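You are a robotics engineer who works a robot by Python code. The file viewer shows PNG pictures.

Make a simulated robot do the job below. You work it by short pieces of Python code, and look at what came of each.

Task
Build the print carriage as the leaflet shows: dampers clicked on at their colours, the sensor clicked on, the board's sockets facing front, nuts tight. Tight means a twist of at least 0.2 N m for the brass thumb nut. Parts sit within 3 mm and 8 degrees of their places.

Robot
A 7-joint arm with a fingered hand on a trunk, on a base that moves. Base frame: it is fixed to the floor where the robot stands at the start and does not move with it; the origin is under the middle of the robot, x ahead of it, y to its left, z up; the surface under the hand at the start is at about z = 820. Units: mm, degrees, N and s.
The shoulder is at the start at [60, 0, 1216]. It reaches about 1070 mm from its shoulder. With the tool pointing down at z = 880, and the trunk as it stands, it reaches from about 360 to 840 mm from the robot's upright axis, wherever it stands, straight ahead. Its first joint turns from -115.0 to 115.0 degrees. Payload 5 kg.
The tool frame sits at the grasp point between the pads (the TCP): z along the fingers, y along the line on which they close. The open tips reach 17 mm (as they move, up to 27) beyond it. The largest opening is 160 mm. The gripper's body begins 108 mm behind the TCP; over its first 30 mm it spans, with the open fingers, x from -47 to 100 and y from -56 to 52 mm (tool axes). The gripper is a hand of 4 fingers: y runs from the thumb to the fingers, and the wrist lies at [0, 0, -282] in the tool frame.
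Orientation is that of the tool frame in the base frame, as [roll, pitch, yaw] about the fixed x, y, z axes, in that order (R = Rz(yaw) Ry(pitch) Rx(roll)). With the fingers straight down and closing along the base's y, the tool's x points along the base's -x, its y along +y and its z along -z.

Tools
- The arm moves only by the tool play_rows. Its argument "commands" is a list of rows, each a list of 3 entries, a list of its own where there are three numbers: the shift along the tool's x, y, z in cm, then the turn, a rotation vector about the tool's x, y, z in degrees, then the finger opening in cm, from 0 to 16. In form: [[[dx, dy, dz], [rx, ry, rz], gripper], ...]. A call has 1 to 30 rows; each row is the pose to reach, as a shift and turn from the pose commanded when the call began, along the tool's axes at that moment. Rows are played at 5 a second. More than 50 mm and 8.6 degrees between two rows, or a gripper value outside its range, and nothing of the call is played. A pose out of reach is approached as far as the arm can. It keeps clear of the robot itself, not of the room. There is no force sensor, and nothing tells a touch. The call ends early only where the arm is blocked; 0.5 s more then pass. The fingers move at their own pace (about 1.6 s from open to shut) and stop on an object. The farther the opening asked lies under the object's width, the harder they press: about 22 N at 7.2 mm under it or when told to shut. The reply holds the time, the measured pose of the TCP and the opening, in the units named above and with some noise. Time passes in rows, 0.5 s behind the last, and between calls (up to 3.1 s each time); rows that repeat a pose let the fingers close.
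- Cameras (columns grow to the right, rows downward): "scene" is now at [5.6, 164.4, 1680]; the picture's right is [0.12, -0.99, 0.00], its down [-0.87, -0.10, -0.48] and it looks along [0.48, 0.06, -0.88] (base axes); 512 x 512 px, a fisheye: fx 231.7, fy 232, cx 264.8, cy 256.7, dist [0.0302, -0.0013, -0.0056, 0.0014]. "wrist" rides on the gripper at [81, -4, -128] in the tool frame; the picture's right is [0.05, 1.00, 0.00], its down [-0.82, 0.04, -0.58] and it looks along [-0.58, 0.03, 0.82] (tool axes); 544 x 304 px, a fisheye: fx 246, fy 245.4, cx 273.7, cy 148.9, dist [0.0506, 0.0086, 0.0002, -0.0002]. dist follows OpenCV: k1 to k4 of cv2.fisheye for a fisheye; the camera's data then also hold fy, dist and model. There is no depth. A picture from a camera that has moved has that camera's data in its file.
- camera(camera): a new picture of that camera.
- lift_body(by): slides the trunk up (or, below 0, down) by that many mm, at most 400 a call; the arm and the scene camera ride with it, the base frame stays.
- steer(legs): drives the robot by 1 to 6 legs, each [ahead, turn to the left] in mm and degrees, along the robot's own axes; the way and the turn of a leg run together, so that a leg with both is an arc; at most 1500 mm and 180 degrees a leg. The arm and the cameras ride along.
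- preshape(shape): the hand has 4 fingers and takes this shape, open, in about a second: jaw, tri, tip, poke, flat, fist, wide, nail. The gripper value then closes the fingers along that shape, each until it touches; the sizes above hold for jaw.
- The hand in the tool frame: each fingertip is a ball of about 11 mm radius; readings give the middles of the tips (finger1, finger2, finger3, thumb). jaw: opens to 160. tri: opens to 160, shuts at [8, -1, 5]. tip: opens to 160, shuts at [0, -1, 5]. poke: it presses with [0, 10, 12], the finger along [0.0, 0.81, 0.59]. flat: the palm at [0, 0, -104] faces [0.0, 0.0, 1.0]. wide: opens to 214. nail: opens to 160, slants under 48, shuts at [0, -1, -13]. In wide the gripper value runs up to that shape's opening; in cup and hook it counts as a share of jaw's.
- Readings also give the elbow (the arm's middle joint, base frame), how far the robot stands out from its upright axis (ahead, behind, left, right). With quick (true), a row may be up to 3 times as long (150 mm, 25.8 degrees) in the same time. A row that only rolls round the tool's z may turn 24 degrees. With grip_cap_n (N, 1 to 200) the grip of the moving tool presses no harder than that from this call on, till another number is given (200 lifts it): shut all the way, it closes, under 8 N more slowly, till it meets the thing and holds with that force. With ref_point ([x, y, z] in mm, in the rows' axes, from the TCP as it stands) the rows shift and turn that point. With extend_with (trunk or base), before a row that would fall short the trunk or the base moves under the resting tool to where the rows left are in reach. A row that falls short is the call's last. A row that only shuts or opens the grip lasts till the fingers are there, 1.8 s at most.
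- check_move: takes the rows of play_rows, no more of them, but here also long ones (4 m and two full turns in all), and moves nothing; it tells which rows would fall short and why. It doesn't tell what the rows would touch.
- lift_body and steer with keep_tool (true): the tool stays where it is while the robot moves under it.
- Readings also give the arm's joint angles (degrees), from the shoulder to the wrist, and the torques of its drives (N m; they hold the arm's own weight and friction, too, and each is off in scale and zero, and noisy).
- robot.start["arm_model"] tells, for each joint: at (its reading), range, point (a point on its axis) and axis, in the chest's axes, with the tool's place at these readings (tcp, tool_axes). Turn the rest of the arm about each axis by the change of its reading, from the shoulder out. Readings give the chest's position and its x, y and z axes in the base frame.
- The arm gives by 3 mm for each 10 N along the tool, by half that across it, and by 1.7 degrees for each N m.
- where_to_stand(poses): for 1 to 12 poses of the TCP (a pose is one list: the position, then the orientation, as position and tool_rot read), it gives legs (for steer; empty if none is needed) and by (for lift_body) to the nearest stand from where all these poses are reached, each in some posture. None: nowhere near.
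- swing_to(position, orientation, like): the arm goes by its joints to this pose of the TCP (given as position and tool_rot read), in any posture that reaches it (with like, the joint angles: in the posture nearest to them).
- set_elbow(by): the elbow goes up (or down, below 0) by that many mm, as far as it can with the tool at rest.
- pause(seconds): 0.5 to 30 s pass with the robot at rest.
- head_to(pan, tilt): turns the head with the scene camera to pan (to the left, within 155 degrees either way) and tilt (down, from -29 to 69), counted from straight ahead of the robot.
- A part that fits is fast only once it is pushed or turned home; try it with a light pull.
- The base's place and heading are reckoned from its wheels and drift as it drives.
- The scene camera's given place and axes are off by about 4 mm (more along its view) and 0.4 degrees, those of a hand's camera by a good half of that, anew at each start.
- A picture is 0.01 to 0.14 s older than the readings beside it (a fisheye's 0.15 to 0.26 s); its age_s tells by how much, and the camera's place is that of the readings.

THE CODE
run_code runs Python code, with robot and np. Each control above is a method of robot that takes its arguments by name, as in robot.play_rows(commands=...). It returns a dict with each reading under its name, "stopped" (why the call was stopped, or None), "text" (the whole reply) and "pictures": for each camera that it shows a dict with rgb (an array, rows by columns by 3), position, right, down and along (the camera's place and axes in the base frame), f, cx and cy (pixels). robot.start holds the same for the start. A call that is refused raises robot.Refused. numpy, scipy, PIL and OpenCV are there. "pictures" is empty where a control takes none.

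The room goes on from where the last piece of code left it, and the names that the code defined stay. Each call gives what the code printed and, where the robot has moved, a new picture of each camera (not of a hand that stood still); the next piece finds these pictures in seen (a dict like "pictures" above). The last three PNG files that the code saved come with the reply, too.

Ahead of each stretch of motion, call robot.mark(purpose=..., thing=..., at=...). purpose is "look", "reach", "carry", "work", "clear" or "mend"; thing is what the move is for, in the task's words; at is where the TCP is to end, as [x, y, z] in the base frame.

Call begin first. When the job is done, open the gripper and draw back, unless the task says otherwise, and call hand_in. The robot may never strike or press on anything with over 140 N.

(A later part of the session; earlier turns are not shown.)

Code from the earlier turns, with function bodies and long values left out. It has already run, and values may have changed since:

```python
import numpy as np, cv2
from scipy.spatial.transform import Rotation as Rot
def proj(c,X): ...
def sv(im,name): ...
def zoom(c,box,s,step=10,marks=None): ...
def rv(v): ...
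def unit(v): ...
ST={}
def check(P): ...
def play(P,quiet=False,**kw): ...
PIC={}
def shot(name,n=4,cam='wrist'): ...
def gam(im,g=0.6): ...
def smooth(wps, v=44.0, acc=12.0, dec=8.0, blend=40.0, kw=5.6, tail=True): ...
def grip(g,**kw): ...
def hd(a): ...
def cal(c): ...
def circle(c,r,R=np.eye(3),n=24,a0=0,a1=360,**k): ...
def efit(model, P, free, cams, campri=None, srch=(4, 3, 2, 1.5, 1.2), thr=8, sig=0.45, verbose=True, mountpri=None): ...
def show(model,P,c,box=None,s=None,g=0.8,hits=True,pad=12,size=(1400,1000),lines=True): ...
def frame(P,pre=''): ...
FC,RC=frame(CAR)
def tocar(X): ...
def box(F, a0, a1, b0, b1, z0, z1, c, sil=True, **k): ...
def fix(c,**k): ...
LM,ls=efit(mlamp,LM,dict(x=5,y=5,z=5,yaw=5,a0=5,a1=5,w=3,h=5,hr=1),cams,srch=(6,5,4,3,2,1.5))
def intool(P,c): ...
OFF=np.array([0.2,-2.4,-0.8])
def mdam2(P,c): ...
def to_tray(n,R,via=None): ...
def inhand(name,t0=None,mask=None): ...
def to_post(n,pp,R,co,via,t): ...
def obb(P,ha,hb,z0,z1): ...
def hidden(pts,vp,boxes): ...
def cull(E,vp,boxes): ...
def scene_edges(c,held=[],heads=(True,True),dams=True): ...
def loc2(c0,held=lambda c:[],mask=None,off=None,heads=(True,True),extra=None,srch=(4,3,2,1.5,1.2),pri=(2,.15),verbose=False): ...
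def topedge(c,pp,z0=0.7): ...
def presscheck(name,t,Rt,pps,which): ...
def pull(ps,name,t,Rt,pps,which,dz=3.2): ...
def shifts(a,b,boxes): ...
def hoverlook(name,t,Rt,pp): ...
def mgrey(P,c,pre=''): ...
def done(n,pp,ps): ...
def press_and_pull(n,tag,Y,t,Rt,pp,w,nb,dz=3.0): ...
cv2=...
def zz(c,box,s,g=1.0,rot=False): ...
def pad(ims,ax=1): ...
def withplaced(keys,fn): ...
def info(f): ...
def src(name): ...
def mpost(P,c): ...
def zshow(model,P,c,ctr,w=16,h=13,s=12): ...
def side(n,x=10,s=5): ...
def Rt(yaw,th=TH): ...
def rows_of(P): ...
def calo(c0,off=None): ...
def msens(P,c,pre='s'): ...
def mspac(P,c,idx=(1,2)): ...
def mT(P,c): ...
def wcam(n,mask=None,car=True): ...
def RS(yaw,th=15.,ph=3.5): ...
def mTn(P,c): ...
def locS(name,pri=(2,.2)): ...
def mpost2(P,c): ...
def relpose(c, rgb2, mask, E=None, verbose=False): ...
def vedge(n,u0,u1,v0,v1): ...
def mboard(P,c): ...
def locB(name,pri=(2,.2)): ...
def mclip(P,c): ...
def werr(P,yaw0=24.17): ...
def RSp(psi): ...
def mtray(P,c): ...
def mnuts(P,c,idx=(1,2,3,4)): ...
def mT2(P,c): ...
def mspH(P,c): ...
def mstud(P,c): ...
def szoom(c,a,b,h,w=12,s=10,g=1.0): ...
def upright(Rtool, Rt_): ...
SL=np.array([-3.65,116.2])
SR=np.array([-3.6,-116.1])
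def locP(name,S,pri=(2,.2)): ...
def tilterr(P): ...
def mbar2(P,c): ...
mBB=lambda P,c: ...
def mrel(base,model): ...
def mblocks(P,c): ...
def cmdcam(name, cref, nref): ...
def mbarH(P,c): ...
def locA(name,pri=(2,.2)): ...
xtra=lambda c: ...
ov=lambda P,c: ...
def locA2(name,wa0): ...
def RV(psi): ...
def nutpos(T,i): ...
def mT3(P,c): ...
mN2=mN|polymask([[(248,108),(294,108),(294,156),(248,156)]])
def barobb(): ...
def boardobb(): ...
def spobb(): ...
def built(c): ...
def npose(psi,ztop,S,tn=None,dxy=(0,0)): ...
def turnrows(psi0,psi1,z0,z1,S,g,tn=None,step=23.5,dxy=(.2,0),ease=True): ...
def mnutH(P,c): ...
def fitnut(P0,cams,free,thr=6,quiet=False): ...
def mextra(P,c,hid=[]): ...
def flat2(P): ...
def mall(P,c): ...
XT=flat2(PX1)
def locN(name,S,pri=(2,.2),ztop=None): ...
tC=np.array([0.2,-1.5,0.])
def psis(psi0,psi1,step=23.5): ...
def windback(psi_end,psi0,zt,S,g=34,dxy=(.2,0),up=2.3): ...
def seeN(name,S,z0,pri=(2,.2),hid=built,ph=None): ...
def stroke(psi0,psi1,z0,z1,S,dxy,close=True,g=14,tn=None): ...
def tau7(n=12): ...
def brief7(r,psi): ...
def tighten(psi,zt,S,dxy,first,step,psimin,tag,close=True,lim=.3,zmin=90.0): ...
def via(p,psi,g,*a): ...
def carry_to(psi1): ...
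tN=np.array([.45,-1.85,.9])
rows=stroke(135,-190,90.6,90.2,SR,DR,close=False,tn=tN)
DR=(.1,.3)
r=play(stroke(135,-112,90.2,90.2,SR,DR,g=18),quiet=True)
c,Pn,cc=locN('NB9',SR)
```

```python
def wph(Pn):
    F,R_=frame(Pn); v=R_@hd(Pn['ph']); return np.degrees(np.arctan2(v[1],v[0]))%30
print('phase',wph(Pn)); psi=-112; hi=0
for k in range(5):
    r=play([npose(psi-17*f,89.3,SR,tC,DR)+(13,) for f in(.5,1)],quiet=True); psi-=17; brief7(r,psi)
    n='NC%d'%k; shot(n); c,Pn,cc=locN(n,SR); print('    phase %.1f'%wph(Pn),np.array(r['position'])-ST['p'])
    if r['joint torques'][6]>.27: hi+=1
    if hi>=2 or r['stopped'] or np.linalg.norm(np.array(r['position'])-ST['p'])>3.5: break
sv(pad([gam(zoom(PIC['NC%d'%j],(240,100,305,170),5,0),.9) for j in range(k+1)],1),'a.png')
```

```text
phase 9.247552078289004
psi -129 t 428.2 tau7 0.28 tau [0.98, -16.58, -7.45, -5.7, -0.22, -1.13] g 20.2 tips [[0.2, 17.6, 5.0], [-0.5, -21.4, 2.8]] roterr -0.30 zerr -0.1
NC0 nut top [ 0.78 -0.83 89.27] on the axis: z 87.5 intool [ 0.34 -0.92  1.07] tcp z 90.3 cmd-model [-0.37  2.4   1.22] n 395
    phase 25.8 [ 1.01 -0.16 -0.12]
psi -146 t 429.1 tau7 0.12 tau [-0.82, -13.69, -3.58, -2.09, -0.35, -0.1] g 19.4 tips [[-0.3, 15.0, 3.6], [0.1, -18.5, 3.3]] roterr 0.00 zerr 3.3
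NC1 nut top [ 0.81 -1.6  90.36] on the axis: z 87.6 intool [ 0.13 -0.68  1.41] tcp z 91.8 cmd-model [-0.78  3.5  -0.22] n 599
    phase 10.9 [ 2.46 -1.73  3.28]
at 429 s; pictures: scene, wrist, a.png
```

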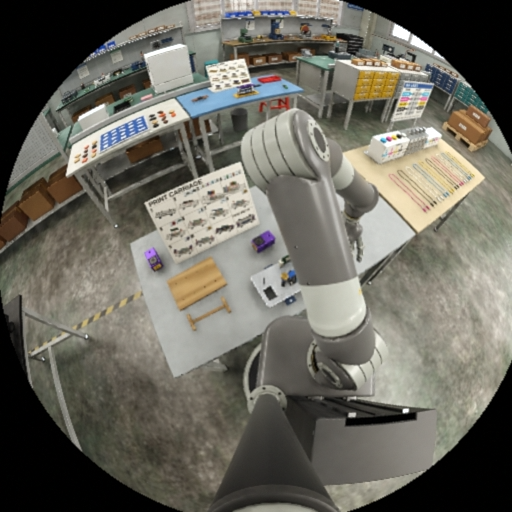

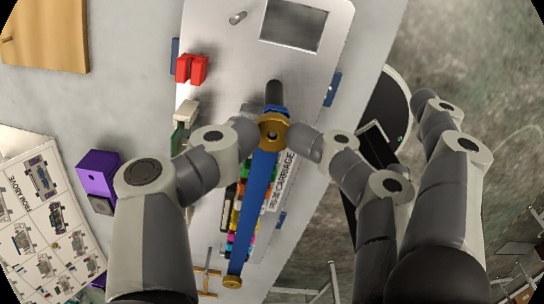

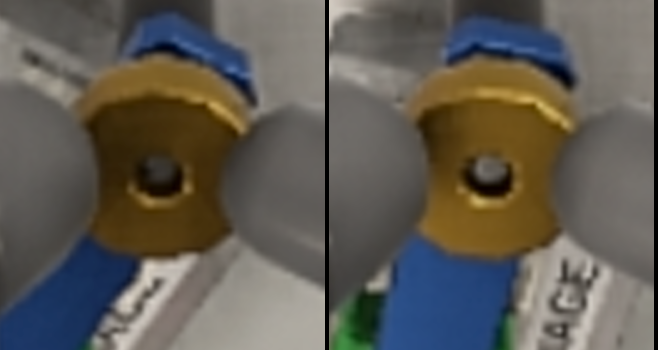

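```python
ZL=87.6
rows=[(ST['p'],ST['R'],31)]+[npose(x,z,SR,tC,DR)+(31,) for x,z in((-138,89),(-130,88.4),(-122,ZL),(-121,ZL))]+[npose(-121,ZL,SR,tC,DR)+(14,)]
r=play(rows,quiet=True); psi=-121; brief7(r,psi); shot('NC2'); c,Pn,cc=locN('NC2',SR); print('    phase %.1f'%wph(Pn),np.array(r['position'])-ST['p'])
hi=0; names=['NC2']
for k in range(3,7):
    if np.linalg.norm(np.array(r['position'])-ST['p'])>3.5: break
    r=play([npose(psi-15*f,ZL,SR,tC,DR)+(14,) for f in(.5,1)],quiet=True); psi-=15; brief7(r,psi)
    n='NC%d'%k; names.append(n); shot(n); c,Pn,cc=locN(n,SR); print('    phase %.1f'%wph(Pn),np.array(r['position'])-ST['p'])
    if r['joint torques'][6]>.3: hi+=1
    if hi>=2 or r['stopped']: break
sv(pad([gam(zoom(PIC[n],(240,100,305,170),4.5,0),.9) for n in names],1),'a.png')
```

```text
psi -121 t 432.3 tau7 0.02 tau [-0.78, -17.37, -8.73, -6.5, -0.47, -0.54] g 20.8 tips [[0.2, 17.9, 5.4], [-0.1, -23.1, 3.5]] roterr 0.00 zerr -1.8
NC2 nut top [ 1.72  0.18 84.74] on the axis: z 83.4 intool [ 0.02 -2.64  0.95] tcp z 85.7 cmd-model [-0.03  2.57  4.14] n 341
    phase 10.2 [ 1.25 -0.82 -1.82]
psi -136 t 433.1 tau7 0.39 tau [-0.04, -17.68, -8.92, -4.61, -0.31, -0.57] g 20.7 tips [[0.2, 17.9, 5.4], [-0.1, -23.1, 3.5]] roterr 0.20 zerr -1.6
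NC3 nut top [-0.75  1.76 84.08] on the axis: z 87.1 intool [-1.48 -1.39  0.58] tcp z 84.7 cmd-model [0.92 1.75 5.18] n 278
    phase 27.8 [ 1.13 -1.   -1.62]
psi -151 t 433.9 tau7 0.51 tau [0.82, -18.01, -9.19, -5.35, -0.26, -0.67] g 20.8 tips [[0.2, 17.9, 5.4], [-0.1, -23.1, 3.5]] roterr 0.30 zerr -1.4
NC4 nut top [ 0.4   0.53 86.91] on the axis: z 87.6 intool [-0.64 -1.35 -0.01] tcp z 86.9 cmd-model [0.22 2.26 2.94] n 623
    phase 7.4 [ 0.62  1.05 -1.42]
at 434 s; pictures: scene, wrist, a.png
```

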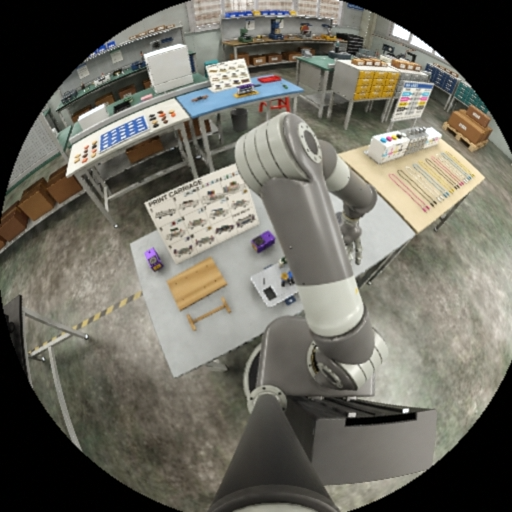

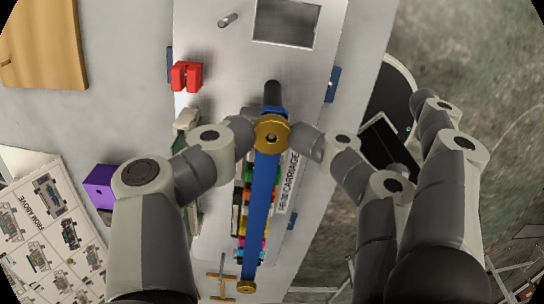

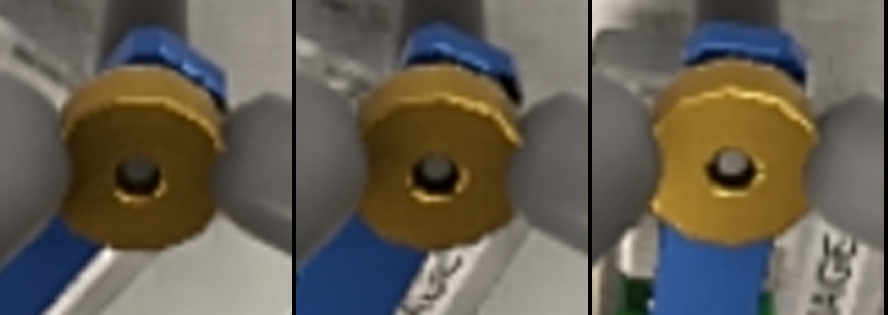

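```python
robot.mark(purpose="clear",thing="brass thumb nut on the right tall stud",at=[float(x) for x in ST['p']+[0,0,25]])
r=grip(33,quiet=True)
DX=(.4,.3); pl,Rl=npose(-135,ZL+.4,SL,tC,DX)
robot.mark(purpose="reach",thing="brass thumb nut on the left tall stud",at=[float(x) for x in pl])
P_=smooth([(ST['p']+[0,0,34],None,35,None,12),(pl+[0,0,34],Rl,35,None,12),(pl+[0,0,4],Rl,35)])
print(len(P_),check(P_))
r=play(P_+[P_[-1]]); shot('ND0'); c,Pn,cc=seeN('ND0',SL,87.8)
sv(show(mnutH,Pn,cc,box=(215,80,335,175),g=.8,s=7),'a.png')
```

```text
12 every row is in reach

t 437.9 pos [429.9, 60.9, 951.9] rot [-179.8, -0.2, -44.9] grip 33.3 stopped None
   q [-89.7, 34.6, -69.9, 143.7, 46.8, 44.9, 83.3] tau [-0.73, -12.58, -5.17, -4.76, -0.06, -0.38, 0.01] trunk [-825.0, 165.0]
   err [ 1.4  -0.32 -0.72] rot err [ 0.   -0.28  0.1 ]
ND0 nut top [-0.39 -0.47 88.63] ph 30.0 intool [-1.18 -1.23  2.87] tcp z 91.5 cmd-model [0.82 3.62 2.75] n 190
at 438 s; pictures: scene, wrist, a.png
```

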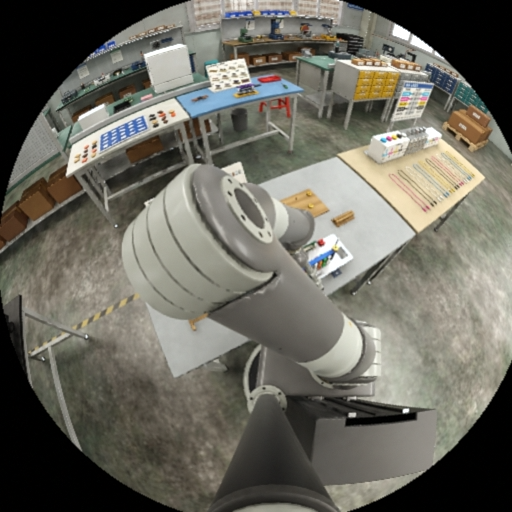

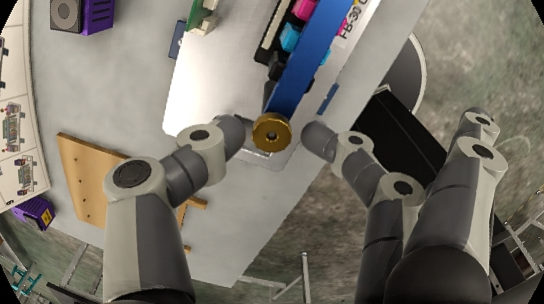

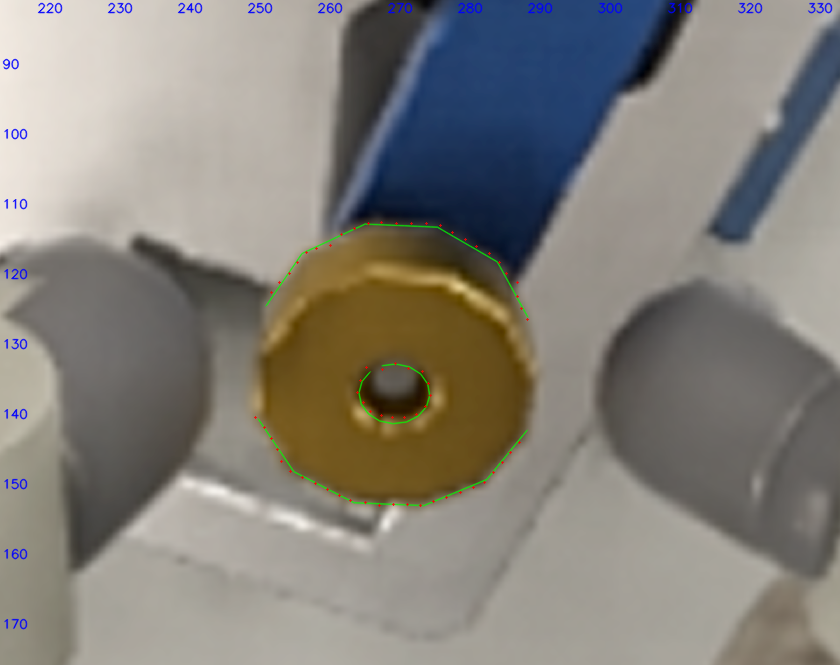

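```python
DX=(.3,1.2); ZL=87.3
robot.mark(purpose="work",thing="brass thumb nut on the left tall stud",at=[float(x) for x in npose(-135,ZL,SL,tC,DX)[0]])
rows=[npose(-135,z,SL,tC,DX)+(35,) for z in(89,ZL)]+[npose(-135,ZL,SL,tC,DX)+(14,)]
r=play(rows,quiet=True); psi=-135; brief7(r,psi); shot('ND1'); print(np.array(r['position'])-ST['p'])
hi=0; names=['ND1']
for k in range(2,5):
    if np.linalg.norm(np.array(r['position'])-ST['p'])>3.5: break
    r=play([npose(psi-15*f,ZL,SL,tC,DX)+(14,) for f in(.5,1)],quiet=True); psi-=15; brief7(r,psi)
    n='ND%d'%k; names.append(n); shot(n); print(np.array(r['position'])-ST['p'])
    if r['joint torques'][6]>.35: hi+=1
    if hi>=2 or r['joint torques'][6]>.48 or r['stopped']: break
sv(pad([gam(zoom(PIC[n],(240,100,305,170),5,0),.9) for n in names],1),'a.png')
```

```text
psi -135 t 440.4 tau7 0.18 tau [0.32, -13.12, -6.76, -4.84, -0.36, -0.8] g 22.8 tips [[0.5, 18.0, 5.1], [0.0, -22.4, 2.8]] roterr 0.20 zerr -0.8
[ 0.36 -1.7  -0.82]
psi -150 t 441.2 tau7 0.25 tau [1.94, -12.69, -8.72, -6.17, -0.28, -1.46] g 22.0 tips [[0.2, 18.9, 5.2], [0.0, -22.4, 2.8]] roterr 0.20 zerr -2.0
[ 0.55  0.16 -2.02]
psi -165 t 442.0 tau7 0.27 tau [0.29, -13.96, -7.85, -5.89, 0.28, -0.12] g 21.8 tips [[0.2, 18.9, 5.2], [0.1, -22.2, 3.4]] roterr 0.30 zerr -0.2
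[ 0.86 -2.32 -0.22]
psi -180 t 443.5 tau7 0.59 tau [-0.59, -13.96, -7.16, -3.91, 0.23, 0.17] g 21.8 tips [[0.2, 18.9, 5.2], [0.0, -23.8, 2.6]] roterr 1.10 zerr -0.4
[ 0.86 -2.22 -0.42]
at 443 s; pictures: scene, wrist, a.png
```

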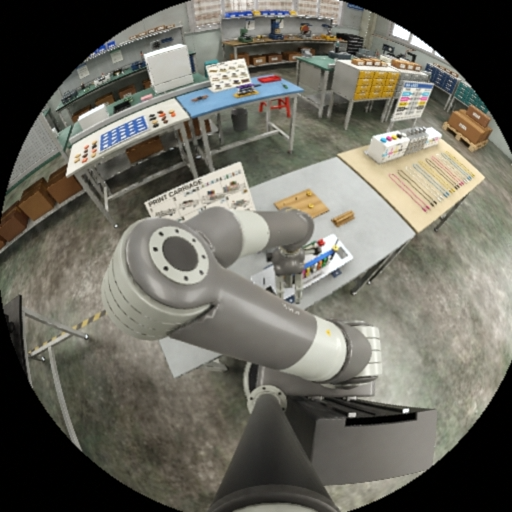

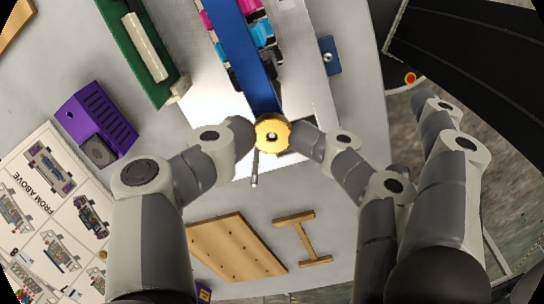

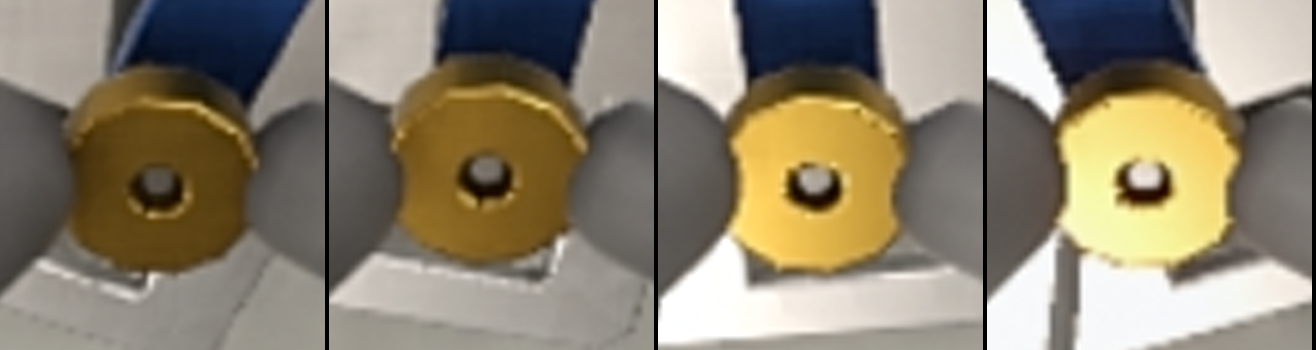

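```python
print(LM)
F,R_=frame(LM); cen=F(-30,0,-20)
out=[]
for n,c in PIC.items():
    if 'cR' not in c or c['rgb'].shape[1]!=544: continue
    uv=proj(c,cen[None])[0]; d=np.linalg.norm(cen-c['position'])
    if 35<uv[0]<510 and 25<uv[1]<280 and (cen-c['position'])@c['along']>0 and d<400:
        v=R_.T@(c['position']-cen); out.append((n,int(d),uv.round().astype(int).tolist(),int(np.degrees(np.arctan2(v[1],v[0]))),int(np.degrees(np.arcsin(v[2]/d)))))
print(len(out)); print(out)
```

```text
{'x': np.float64(654.9058193505014), 'y': np.float64(89.55363112971753), 'z': np.float64(871.8595745979), 'yaw': np.float64(-60.288393731540026), 'rx': 0, 'ry': 0, 'a0': np.float64(-73.1859214544198), 'a1': np.float64(14.247632115111161), 'w': np.float64(24.896162147380355), 'h': np.float64(49.6004406238831), 'hr': np.float64(3.4045747388896923)}
71
[('K0', 376, [384, 155], -144, 46), ('K1', 299, [478, 80], -107, 42), ('K2', 274, [501, 101], -108, 36), ('K3', 268, [508, 106], -108, 34), ('K4', 269, [509, 108], -109, 34), ('D4', 299, [485, 57], -100, 43), ('D5', 290, [495, 59], -100, 40), ('D6', 288, [497, 59], -100, 40), ('D7', 289, [498, 58], -100, 39), ('D8', 290, [495, 58], -100, 40), ('D9', 289, [497, 60], -100, 40), ('E2', 308, [470, 93], -111, 41), ('E3', 297, [479, 98], -111, 39), ('E4', 300, [477, 97], -111, 39), ('E5', 300, [477, 97], -111, 39), ('F2', 316, [79, 126], -65, 40), ('F3', 308, [74, 131], -65, 37), ('F4', 309, [74, 130], -65, 38), ('I2', 300, [68, 88], -75, 42), ('I3', 292, [61, 95], -75, 40), ('I4', 295, [63, 96], -75, 41), ('I5', 295, [64, 95], -75, 41), ('J2', 340, [96, 164], -55, 36), ('J3', 332, [92, 172], -55, 35), ('J4', 335, [93, 171], -55, 35), ('M2', 351, [101, 178], -51, 35), ('M3', 345, [99, 187], -51, 33), ('M4', 346, [99, 183], -51, 34), ('N2', 365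, [108, 191], -48, 33), ('N3', 359, [106, 197], -48, 32), ('N4', 361, [107, 196], -48, 32), ('O2', 376, [113, 202], -46, 32), ('O3', 373, [110, 209], -46, 30), ('O4', 374, [110, 207], -46, 30), ('R2', 302, [385, 39], -83, 57), ('R3', 294, [390, 39], -83, 57), ('R4', 287, [393, 37], -83, 56), ('R5', 263, [410, 36], -83, 52), ('R6', 264, [410, 36], -83, 52), ('T2', 391, [398, 139], -114, 50), ('T3', 379, [405, 144], -114, 48), ('T4', 325, [438, 166], -114, 40), ('V3', 339, [441, 36], -92, 46), ('V4', 328, [450, 39], -92, 44), ('V5', 330, [447, 43], -90, 44), ('V6', 327, [451, 42], -90, 43), ('V7', 342, [438, 40], -90, 46), ('X2', 362, [142, 165], -90, 41), ('X3', 348, [117, 146], -88, 42), ('X4', 346, [116, 147], -88, 41), ('X5', 344, [115, 148], -88, 41), ('X6', 343, [117, 149], -88, 41), ('X8', 344, [115, 149], -88, 41), ('XA', 344, [115, 148], -88, 41), ('XB', 305, [77, 34], -83, 47), ('XC', 343, [116, 148], -88, 41), ('XD', 305, [75, 34], -83, 47), ('XE', 343, [115, 149], -88, 41), ('XF', 305, [74, 34], -83, 47), ('XG', 319, [81, 80], -84, 45), ('NA0', 319, [81, 80], -84, 45), ('NA1', 333, [98, 125], -86, 42), ('NA2', 342, [119, 153], -89, 41), ('NA3', 347, [121, 154], -89, 41), ('NB9', 372, [41, 83], -37, 37), ('NC0', 391, [69, 140], -38, 35), ('NC2', 381, [51, 117], -37, 35), ('NC3', 394, [79, 161], -39, 34), ('ND2', 304, [71, 31], -84, 47), ('ND3', 319, [79, 81], -84, 44), ('ND4', 332, [95, 123], -86, 42)]
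at 443 s; pictures: none, as the robot has not moved
```

```python
def rect(c,X,half,n=420,up=np.array([0,0,1.]),g=.75):
    # pinhole view of the camera turned toward X; half = half width in mm at X
    d=X-c['position']; D=np.linalg.norm(d); d=d/D; rt=unit(np.cross(d,up)); dn=np.cross(d,rt)
    s=np.linspace(-half,half,n); U,V=np.meshgrid(s,s); Pw=X+U[...,None]*rt+V[...,None]*dn
    uv=proj(c,Pw.reshape(-1,3)).reshape(n,n,2).astype(np.float32)
    return gam(cv2.remap(np.ascontiguousarray(c['rgb']),uv[...,0],uv[...,1],cv2.INTER_LANCZOS4),g)
ims=[]
for n in['K0','K3','R4','R6','T2','X2','ND4','NC3','N3']:
    im=rect(PIC[n],cen,68); cv2.putText(im,n,(5,20),0,.7,(255,0,0),2); ims.append(im)
sv(pad([pad(ims[:3],1),pad(ims[3:6],1),pad(ims[6:],1)],0),'a.png')
print([ (n,PIC[n]['rgb'].shape) for n in PIC if n[0] in 'LWS'])
```

```text
[('S1', (512, 512, 3)), ('W1', (304, 544, 3)), ('L1', (304, 544, 3)), ('L2', (304, 544, 3)), ('S3', (512, 512, 3)), ('W0', (304, 544, 3)), ('S4', (512, 512, 3)), ('S5', (512, 512, 3)), ('S6', (512, 512, 3)), ('S7', (512, 512, 3)), ('S8', (512, 512, 3)), ('S9', (512, 512, 3)), ('SA', (512, 512, 3))]
at 443 s; pictures: a.png
```

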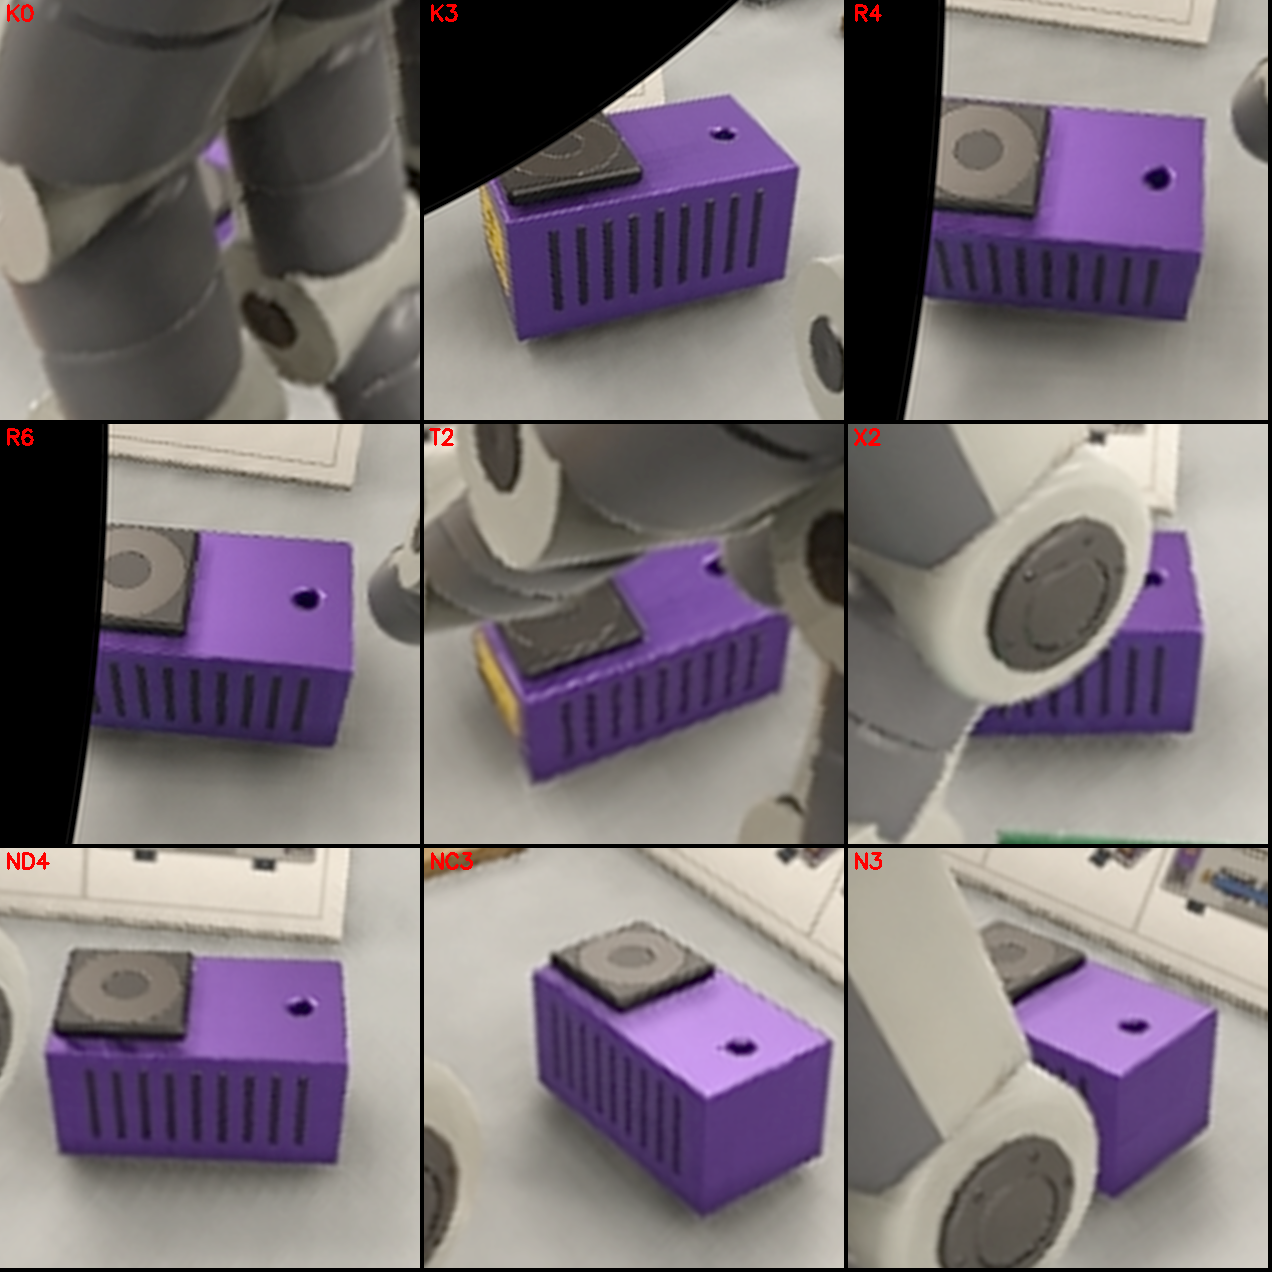

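```python
src('box'); src('frame'); src('intool'); src('fromtool'); src('mextra'); src('polymask'); src('masked')
def mlamp2(P,c):
    F,R=frame(P)
    E=box(F,P['a0'],P['a1'],-P['w'],P['w'],-P['h'],0,c,sil=False,step=3,trim=3,name='box')
    # top edges hidden behind the fan are left to the robust fit
    E+=box(F,P['f0'],P['f1'],-P['fw'],P['fw'],0,P['fh'],c,sil=True,step=3,trim=3,name='fan')
    E+=[circle(F(0,0,0),P['hr'],R,12,name='hole'),circle(F((P['f0']+P['f1'])/2,0,P['fh']),P['fr'],R,14,name='hub')]
    return E
LC={}
for n in['ND4','ND3','NC3','NB9','NC0','NA1','NC4','NB8','NB5']:
    c=loc2(cal(PIC[n]),held=built,mask=mN2,verbose=False,pri=(2,.2),extra=lambda c:mextra(XT,c)); LC[n]=c; print(n,c['n'],RC.T@(PIC[n]['cp']-c['fp']))
```

```text
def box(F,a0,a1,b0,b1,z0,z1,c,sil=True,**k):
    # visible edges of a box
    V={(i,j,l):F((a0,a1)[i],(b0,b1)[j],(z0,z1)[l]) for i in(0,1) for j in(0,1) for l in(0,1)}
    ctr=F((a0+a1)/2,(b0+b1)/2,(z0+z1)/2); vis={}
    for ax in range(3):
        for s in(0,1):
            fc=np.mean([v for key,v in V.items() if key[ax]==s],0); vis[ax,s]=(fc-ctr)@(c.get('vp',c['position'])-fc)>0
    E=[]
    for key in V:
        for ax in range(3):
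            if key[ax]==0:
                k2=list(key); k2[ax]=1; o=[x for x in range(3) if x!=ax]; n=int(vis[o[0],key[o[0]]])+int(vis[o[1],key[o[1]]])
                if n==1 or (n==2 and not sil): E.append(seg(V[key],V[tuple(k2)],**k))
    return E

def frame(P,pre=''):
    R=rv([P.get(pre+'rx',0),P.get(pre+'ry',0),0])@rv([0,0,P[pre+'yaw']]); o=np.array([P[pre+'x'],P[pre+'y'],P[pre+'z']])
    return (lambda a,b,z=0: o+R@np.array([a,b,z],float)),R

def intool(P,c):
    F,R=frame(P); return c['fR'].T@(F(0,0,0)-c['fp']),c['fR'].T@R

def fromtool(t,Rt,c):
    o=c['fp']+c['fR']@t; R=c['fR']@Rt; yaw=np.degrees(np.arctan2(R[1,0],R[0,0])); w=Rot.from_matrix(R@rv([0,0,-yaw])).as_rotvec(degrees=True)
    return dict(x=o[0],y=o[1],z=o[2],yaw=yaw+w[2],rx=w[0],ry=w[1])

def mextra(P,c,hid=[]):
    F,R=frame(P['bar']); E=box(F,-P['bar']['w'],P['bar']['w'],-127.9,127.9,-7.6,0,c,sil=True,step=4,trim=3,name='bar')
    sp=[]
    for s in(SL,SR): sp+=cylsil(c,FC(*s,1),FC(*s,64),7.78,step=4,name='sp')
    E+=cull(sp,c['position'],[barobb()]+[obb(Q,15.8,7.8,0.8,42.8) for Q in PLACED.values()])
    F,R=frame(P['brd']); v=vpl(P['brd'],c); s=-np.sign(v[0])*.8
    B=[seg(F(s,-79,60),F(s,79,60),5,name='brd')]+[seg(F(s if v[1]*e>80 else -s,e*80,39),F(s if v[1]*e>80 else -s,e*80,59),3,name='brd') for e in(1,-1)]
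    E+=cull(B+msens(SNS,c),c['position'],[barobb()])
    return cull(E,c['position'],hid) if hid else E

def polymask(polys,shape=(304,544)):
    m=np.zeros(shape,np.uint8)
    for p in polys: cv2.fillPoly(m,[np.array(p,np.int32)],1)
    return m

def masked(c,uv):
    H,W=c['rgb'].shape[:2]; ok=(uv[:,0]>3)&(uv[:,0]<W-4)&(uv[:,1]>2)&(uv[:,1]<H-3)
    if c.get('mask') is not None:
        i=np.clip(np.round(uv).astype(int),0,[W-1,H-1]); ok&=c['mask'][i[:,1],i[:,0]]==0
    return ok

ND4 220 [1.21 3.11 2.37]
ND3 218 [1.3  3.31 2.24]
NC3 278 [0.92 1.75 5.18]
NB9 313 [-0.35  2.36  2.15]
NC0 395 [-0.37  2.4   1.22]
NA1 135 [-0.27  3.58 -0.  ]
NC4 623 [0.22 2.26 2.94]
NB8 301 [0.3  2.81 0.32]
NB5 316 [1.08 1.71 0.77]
at 443 s; pictures: none, as the robot has not moved
```

```python
L1=dict(LM,h=45.,f0=-71,f1=-32,fw=19.5,fh=4.5,fr=7.,z=873.)
names=['ND4','ND3','NC3','NB9','NC0','NC4']
cams=[fix(LC[n],mask=mN2) for n in names]
for c in cams: c['fp']=LC['ND4']['fp']*0+c['fp']
free=dict(x=3,y=3,z=3,yaw=3,a0=2,a1=2,w=1.5,h=4,hr=.5,f0=2,f1=2,fw=2,fh=2,fr=1.5)
L1,cs=efit(mlamp2,L1,free,cams,[(.7,.15)]*len(cams),srch=(4,3,2,1.5,1.2,1.),thr=6)
ims=[show(mlamp2,L1,c,s=5,g=.8) for c in cs]
sv(pad([pad(ims[:3],1),pad(ims[3:],1)],0),'a.png')
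```

```text
x=654.96(0.56)  y=88.88(0.81)  z=871.44(0.74)  yaw=-60.39(0.12)  a0=-75.87(0.34)  a1=13.95(0.24)  w=24.73(0.10)  h=44.76(0.19)  hr=3.91(0.16)  f0=-73.80(0.35)  f1=-34.42(0.28)  fw=18.69(0.14)  fh=5.99(0.15)  fr=7.47(0.13) | n 1087 med 0.14
   cam 0  [ 0.19 -0.02 -0.29 -0.07  0.04 -0.  ]
   cam 1  [ 0.28  0.08 -0.1  -0.02  0.    0.  ]
   cam 2  [-0.62  0.24 -0.05 -0.01  0.01  0.17]
   cam 3  [-0.09 -0.29 -0.02  0.03 -0.06 -0.09]
   cam 4  [-0.05 -0.08  0.02 -0.02 -0.1   0.04]
   cam 5  [ 0.29  0.11  0.52  0.06 -0.1  -0.04]
at 443 s; pictures: a.png
```

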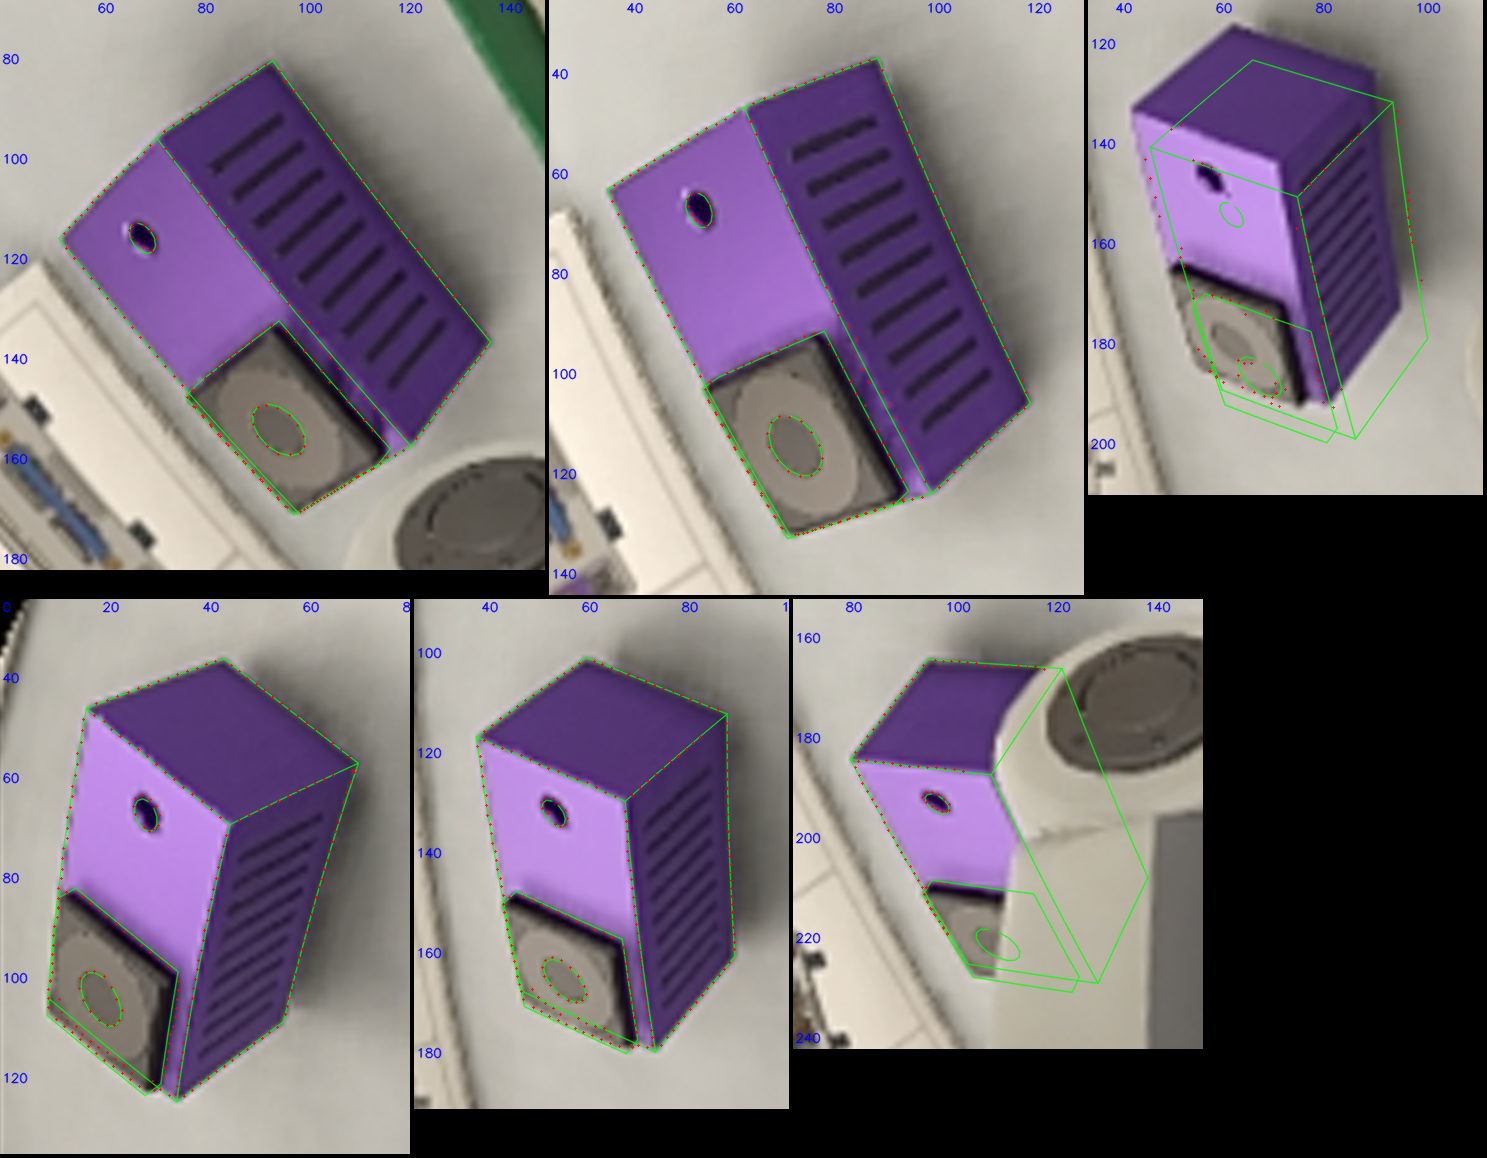

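```python
FL,RL=frame(L1); psL=L1['yaw']
co=np.array([-.3,2.6,2.2])
pgL=FL(-29.5,0,-8)+co; hov=pgL+[0,0,42]
robot.mark(purpose="clear",thing="brass thumb nut on the left tall stud",at=[float(x) for x in ST['p']+[0,0,35]])
r=grip(34,quiet=True)
robot.mark(purpose="reach",thing="first UV lamp",at=[float(x) for x in pgL])
p0=ST['p'].copy()
W=[via(p0+[0,0,36],-180,40,None,14),via(p0*.4+hov*.6+[0,0,62],-105,90),via(hov+[0,0,22],psL,112,None,20),via(hov,psL,112)]
P_=smooth(W); print(len(P_),[w[0] for w in W],check(P_))
r=play(P_+[P_[-1]]); c=shot('LA0'); print(r['fingertips'])
```

```text
23 [array([427.74,  63.12, 983.92]), array([555.15,  95.52, 985.75]), array([640.08, 117.12, 929.64]), array([640.08, 117.12, 907.64])] every row is in reach

t 449.8 pos [640.6, 115.5, 905.4] rot [-179.8, 0.0, 29.6] grip 109.5 stopped None
   q [-54.3, 46.5, -36.3, 104.8, 27.0, 49.3, 31.1] tau [-0.37, -24.94, -6.75, -7.44, 0.02, -0.44, 0.19] trunk [-825.0, 165.0]
   err [ 0.52 -1.62 -2.24] rot err [ 0.17  0.1  -0.01]
[[29.9, 125.0, -14.9], [-0.2, 66.5, 5.4], [-29.7, 123.6, -14.0], [0.2, -68.4, 4.6]]
at 450 s; pictures: scene, wrist
```

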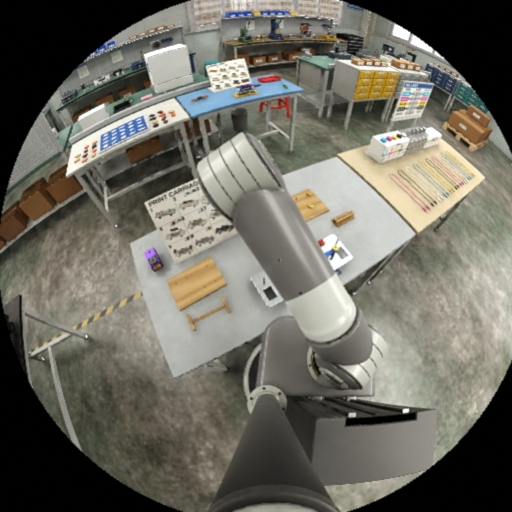

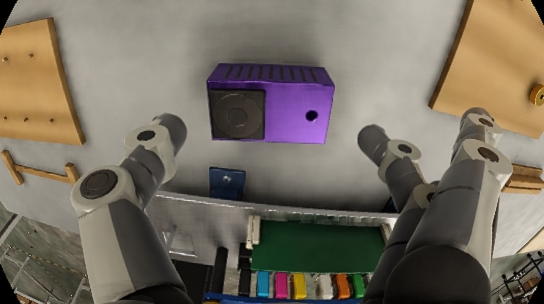

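```python
c=fix(calo(PIC['LA0'],OFF))
Q,(cc,)=efit(mlamp2,L1,dict(x=3,y=3,z=3,yaw=2,rx=.3,ry=.3),[c],srch=(6,4,3,2,1.5,1.2),thr=5)
t,Rt=intool(Q,c); print('hole in tool',t,'centre',t+Rt@[-31,0,0],Rot.from_matrix(Rt@np.diag([1,-1,-1])).as_rotvec(degrees=True)); print(Rt)
Q2,(c2,)=efit(mlamp2,Q,dict(x=3,y=3,z=3,yaw=2,rx=.3,ry=.3,a0=1,a1=.5,w=.5,h=1,hr=.5,f0=1,f1=1,fw=1,fh=1,fr=1),[c],srch=(2,1.5,1.2),thr=5)
sv(show(mlamp2,Q2,c2,g=.7),'a.png')
```

```text
x=654.28(0.10)  y=89.52(0.08)  z=872.79(0.21)  yaw=-59.86(0.12)  rx=0.15(0.18)  ry=0.12(0.15) | n 212 med 0.25
hole in tool [ 0.08 27.94 32.9 ] centre [-0.21 -3.06 32.88] [ 0.04 -0.04 89.46]
[[ 0.01  1.   -0.  ]
 [ 1.   -0.01  0.  ]
 [ 0.   -0.   -1.  ]]
x=654.33(0.42)  y=89.62(0.47)  z=872.81(1.13)  yaw=-59.94(0.13)  rx=0.32(0.22)  ry=0.13(0.20)  a0=-75.77(0.53)  a1=14.02(0.22)  w=24.47(0.19)  h=45.05(0.62)  hr=4.25(0.14)  f0=-74.02(0.53)  f1=-34.19(0.29)  fw=18.96(0.18)  fh=6.01(0.29)  fr=7.10(0.13) | n 216 med 0.17
at 450 s; pictures: a.png
```

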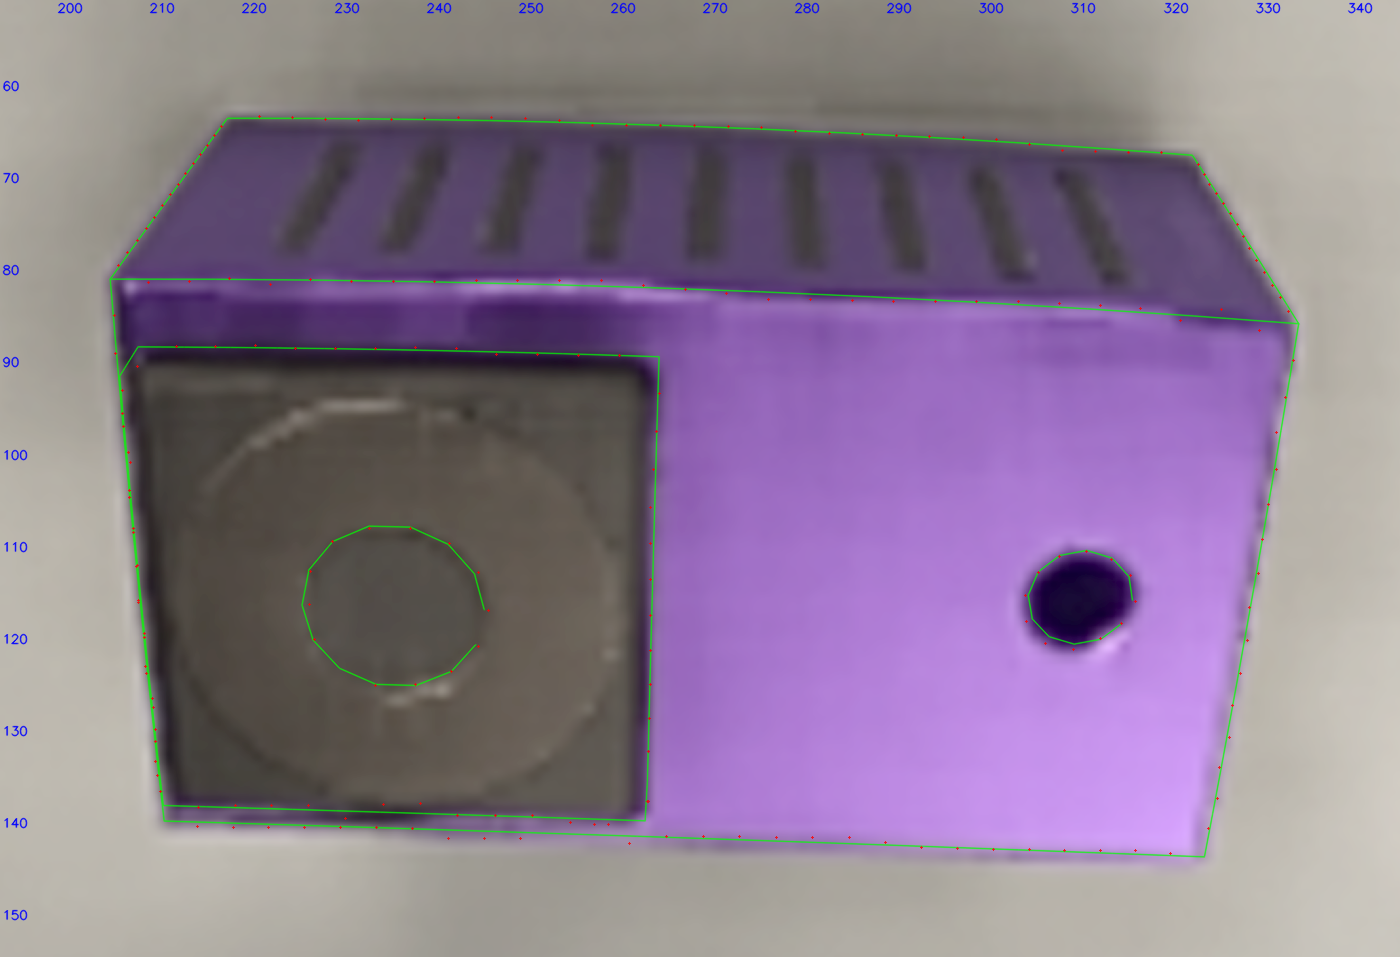

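```python
pg=ST['p']+ST['R']@np.array([-.2,-1.2,41.5]); Rg=RV(psL+.4)
robot.mark(purpose="reach",thing="first UV lamp",at=[float(x) for x in pg])
r=play(smooth([(pg,Rg,108)],dec=6.)+[(pg,Rg,79)]); shot('LA1'); print(r['fingertips'])
c=fix(calo(PIC['LA1'],OFF))
Q1,(cc,)=efit(mlamp2,Q,dict(x=3,y=3,z=3,yaw=2,rx=1,ry=1),[c],srch=(6,4,3,2,1.5,1.2),thr=5)
t,Rt=intool(Q1,c); print('hole in tool',t,'centre',t+Rt@[-31,0,0]); print(Rt)
sv(show(mlamp2,Q1,cc,g=.7,pad=25),'a.png')
```

```text
t 452.4 pos [641.4, 116.4, 865.3] rot [-179.9, -0.3, 30.1] grip 83.4 stopped None
   q [-52.1, 50.3, -32.9, 104.5, 31.3, 44.3, 30.0] tau [-0.69, -25.0, -5.77, -7.03, 0.09, -0.27, 0.07] trunk [-825.0, 165.0]
   err [ 2.09 -1.67 -0.84] rot err [ 0.24 -0.21  0.09]
[[29.3, 111.2, -3.8], [-0.5, 49.6, 5.3], [-30.1, 110.2, -3.1], [0.7, -57.2, 4.2]]
x=653.80(0.08)  y=90.23(0.07)  z=872.93(0.15)  yaw=-60.01(0.11)  rx=0.30(0.16)  ry=0.34(0.13) | n 202 med 0.23
hole in tool [-0.81 27.77 -8.26] centre [-0.78 -3.23 -8.48]
[[-0.    1.    0.01]
 [ 1.    0.    0.01]
 [ 0.01  0.01 -1.  ]]
at 452 s; pictures: scene, wrist, a.png
```

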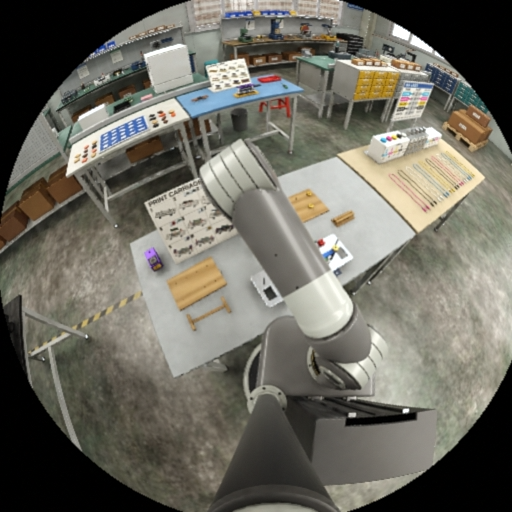

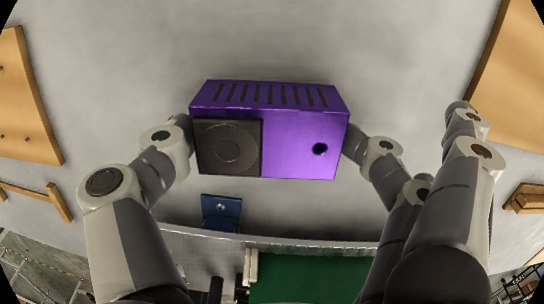

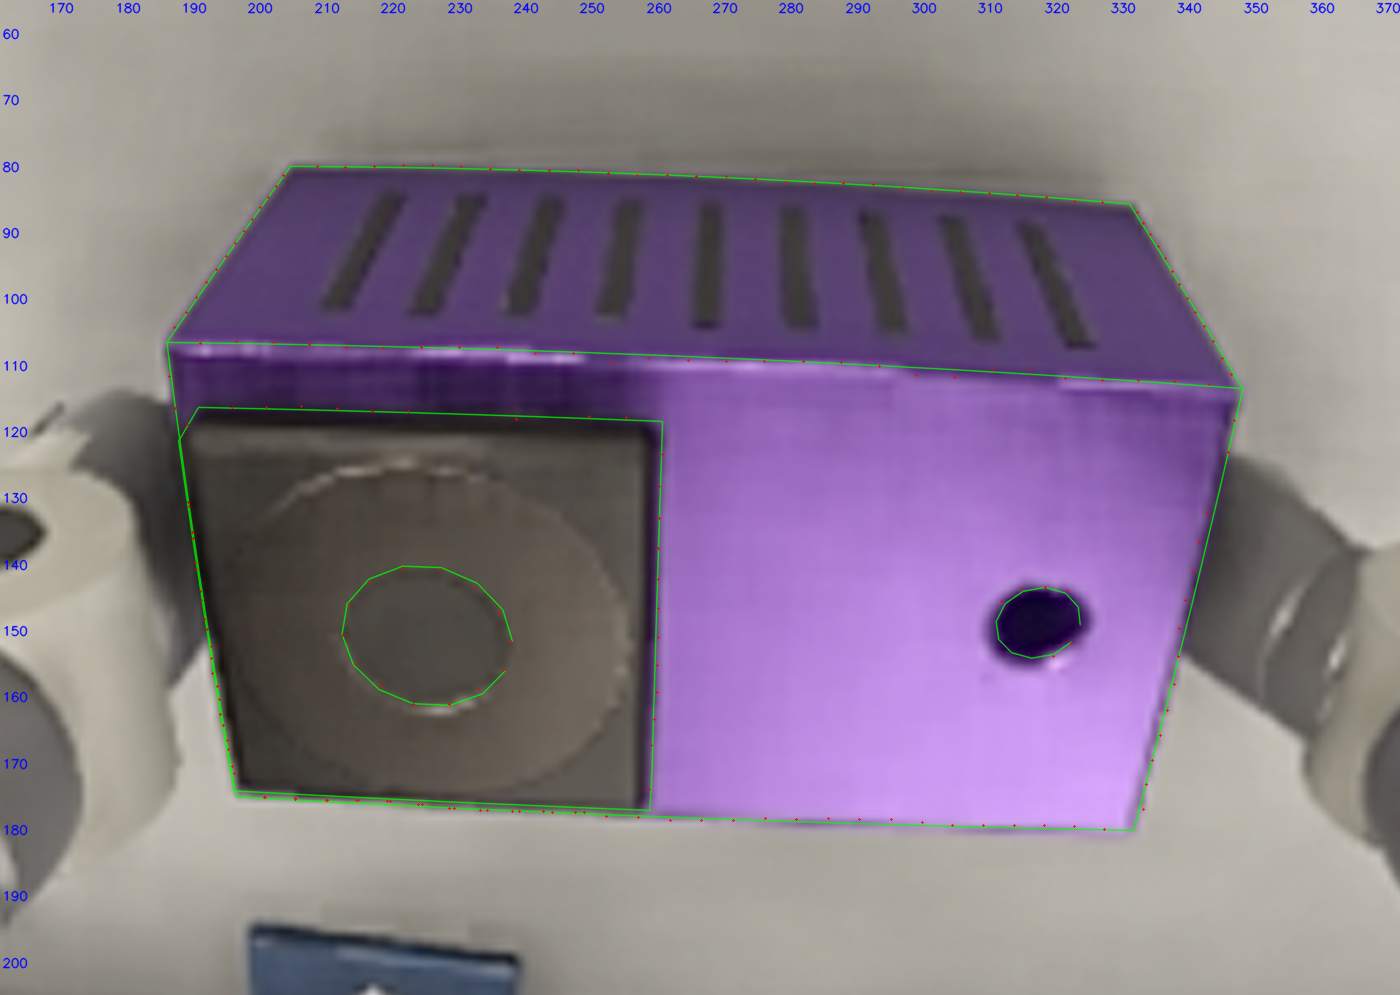

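```python
tL,RtL=intool(Q1,c); LS=(36.3,176.); RS_=(36.3,-176.)
coL=RC@np.array([.8,2.4,2.2])
def lpose(S,ztop,dxy=(0,0),dyaw=0,t=None,Rt=None,co=None):
    t=tL if t is None else t; Rt=RtL if Rt is None else Rt; co=coL if co is None else co
    R=RC@rv([0,0,dyaw])@Rt.T
    return FC(S[0]+dxy[0],S[1]+dxy[1],ztop)+co-R@t,R
RtL0=np.array([[0,1,0],[1,0,0],[0,0,-1.]])
ph,Rh=lpose(LS,109,Rt=RtL0); p0=ST['p'].copy()
robot.mark(purpose="carry",thing="first UV lamp to the left lamp stud",at=[float(x) for x in lpose(LS,45)[0]])
W=[(p0+[0,0,14],None,79,10,8),via(p0+[-22,12,105],-50,79,None,50),via(ph+[50,35,20],10,79,None,30),(ph,Rh,79)]
P_=smooth(W); print(len(P_),check(P_)); print([tocar(x[0]).round().tolist() for x in P_])
```

```text
19 every row is in reach

[[212.0, 83.0, 15.0], [211.0, 84.0, 25.0], [208.0, 88.0, 42.0], [203.0, 94.0, 71.0], [195.0, 103.0, 100.0], [183.0, 113.0, 113.0], [169.0, 122.0, 115.0], [153.0, 133.0, 116.0], [137.0, 144.0, 118.0], [121.0, 155.0, 119.0], [104.0, 167.0, 120.0], [89.0, 177.0, 121.0], [75.0, 186.0, 122.0], [56.0, 188.0, 118.0], [36.0, 184.0, 112.0], [21.0, 182.0, 107.0], [12.0, 180.0, 104.0], [10.0, 179.0, 103.0], [9.0, 179.0, 103.0]]
at 452 s; pictures: scene, wrist
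```

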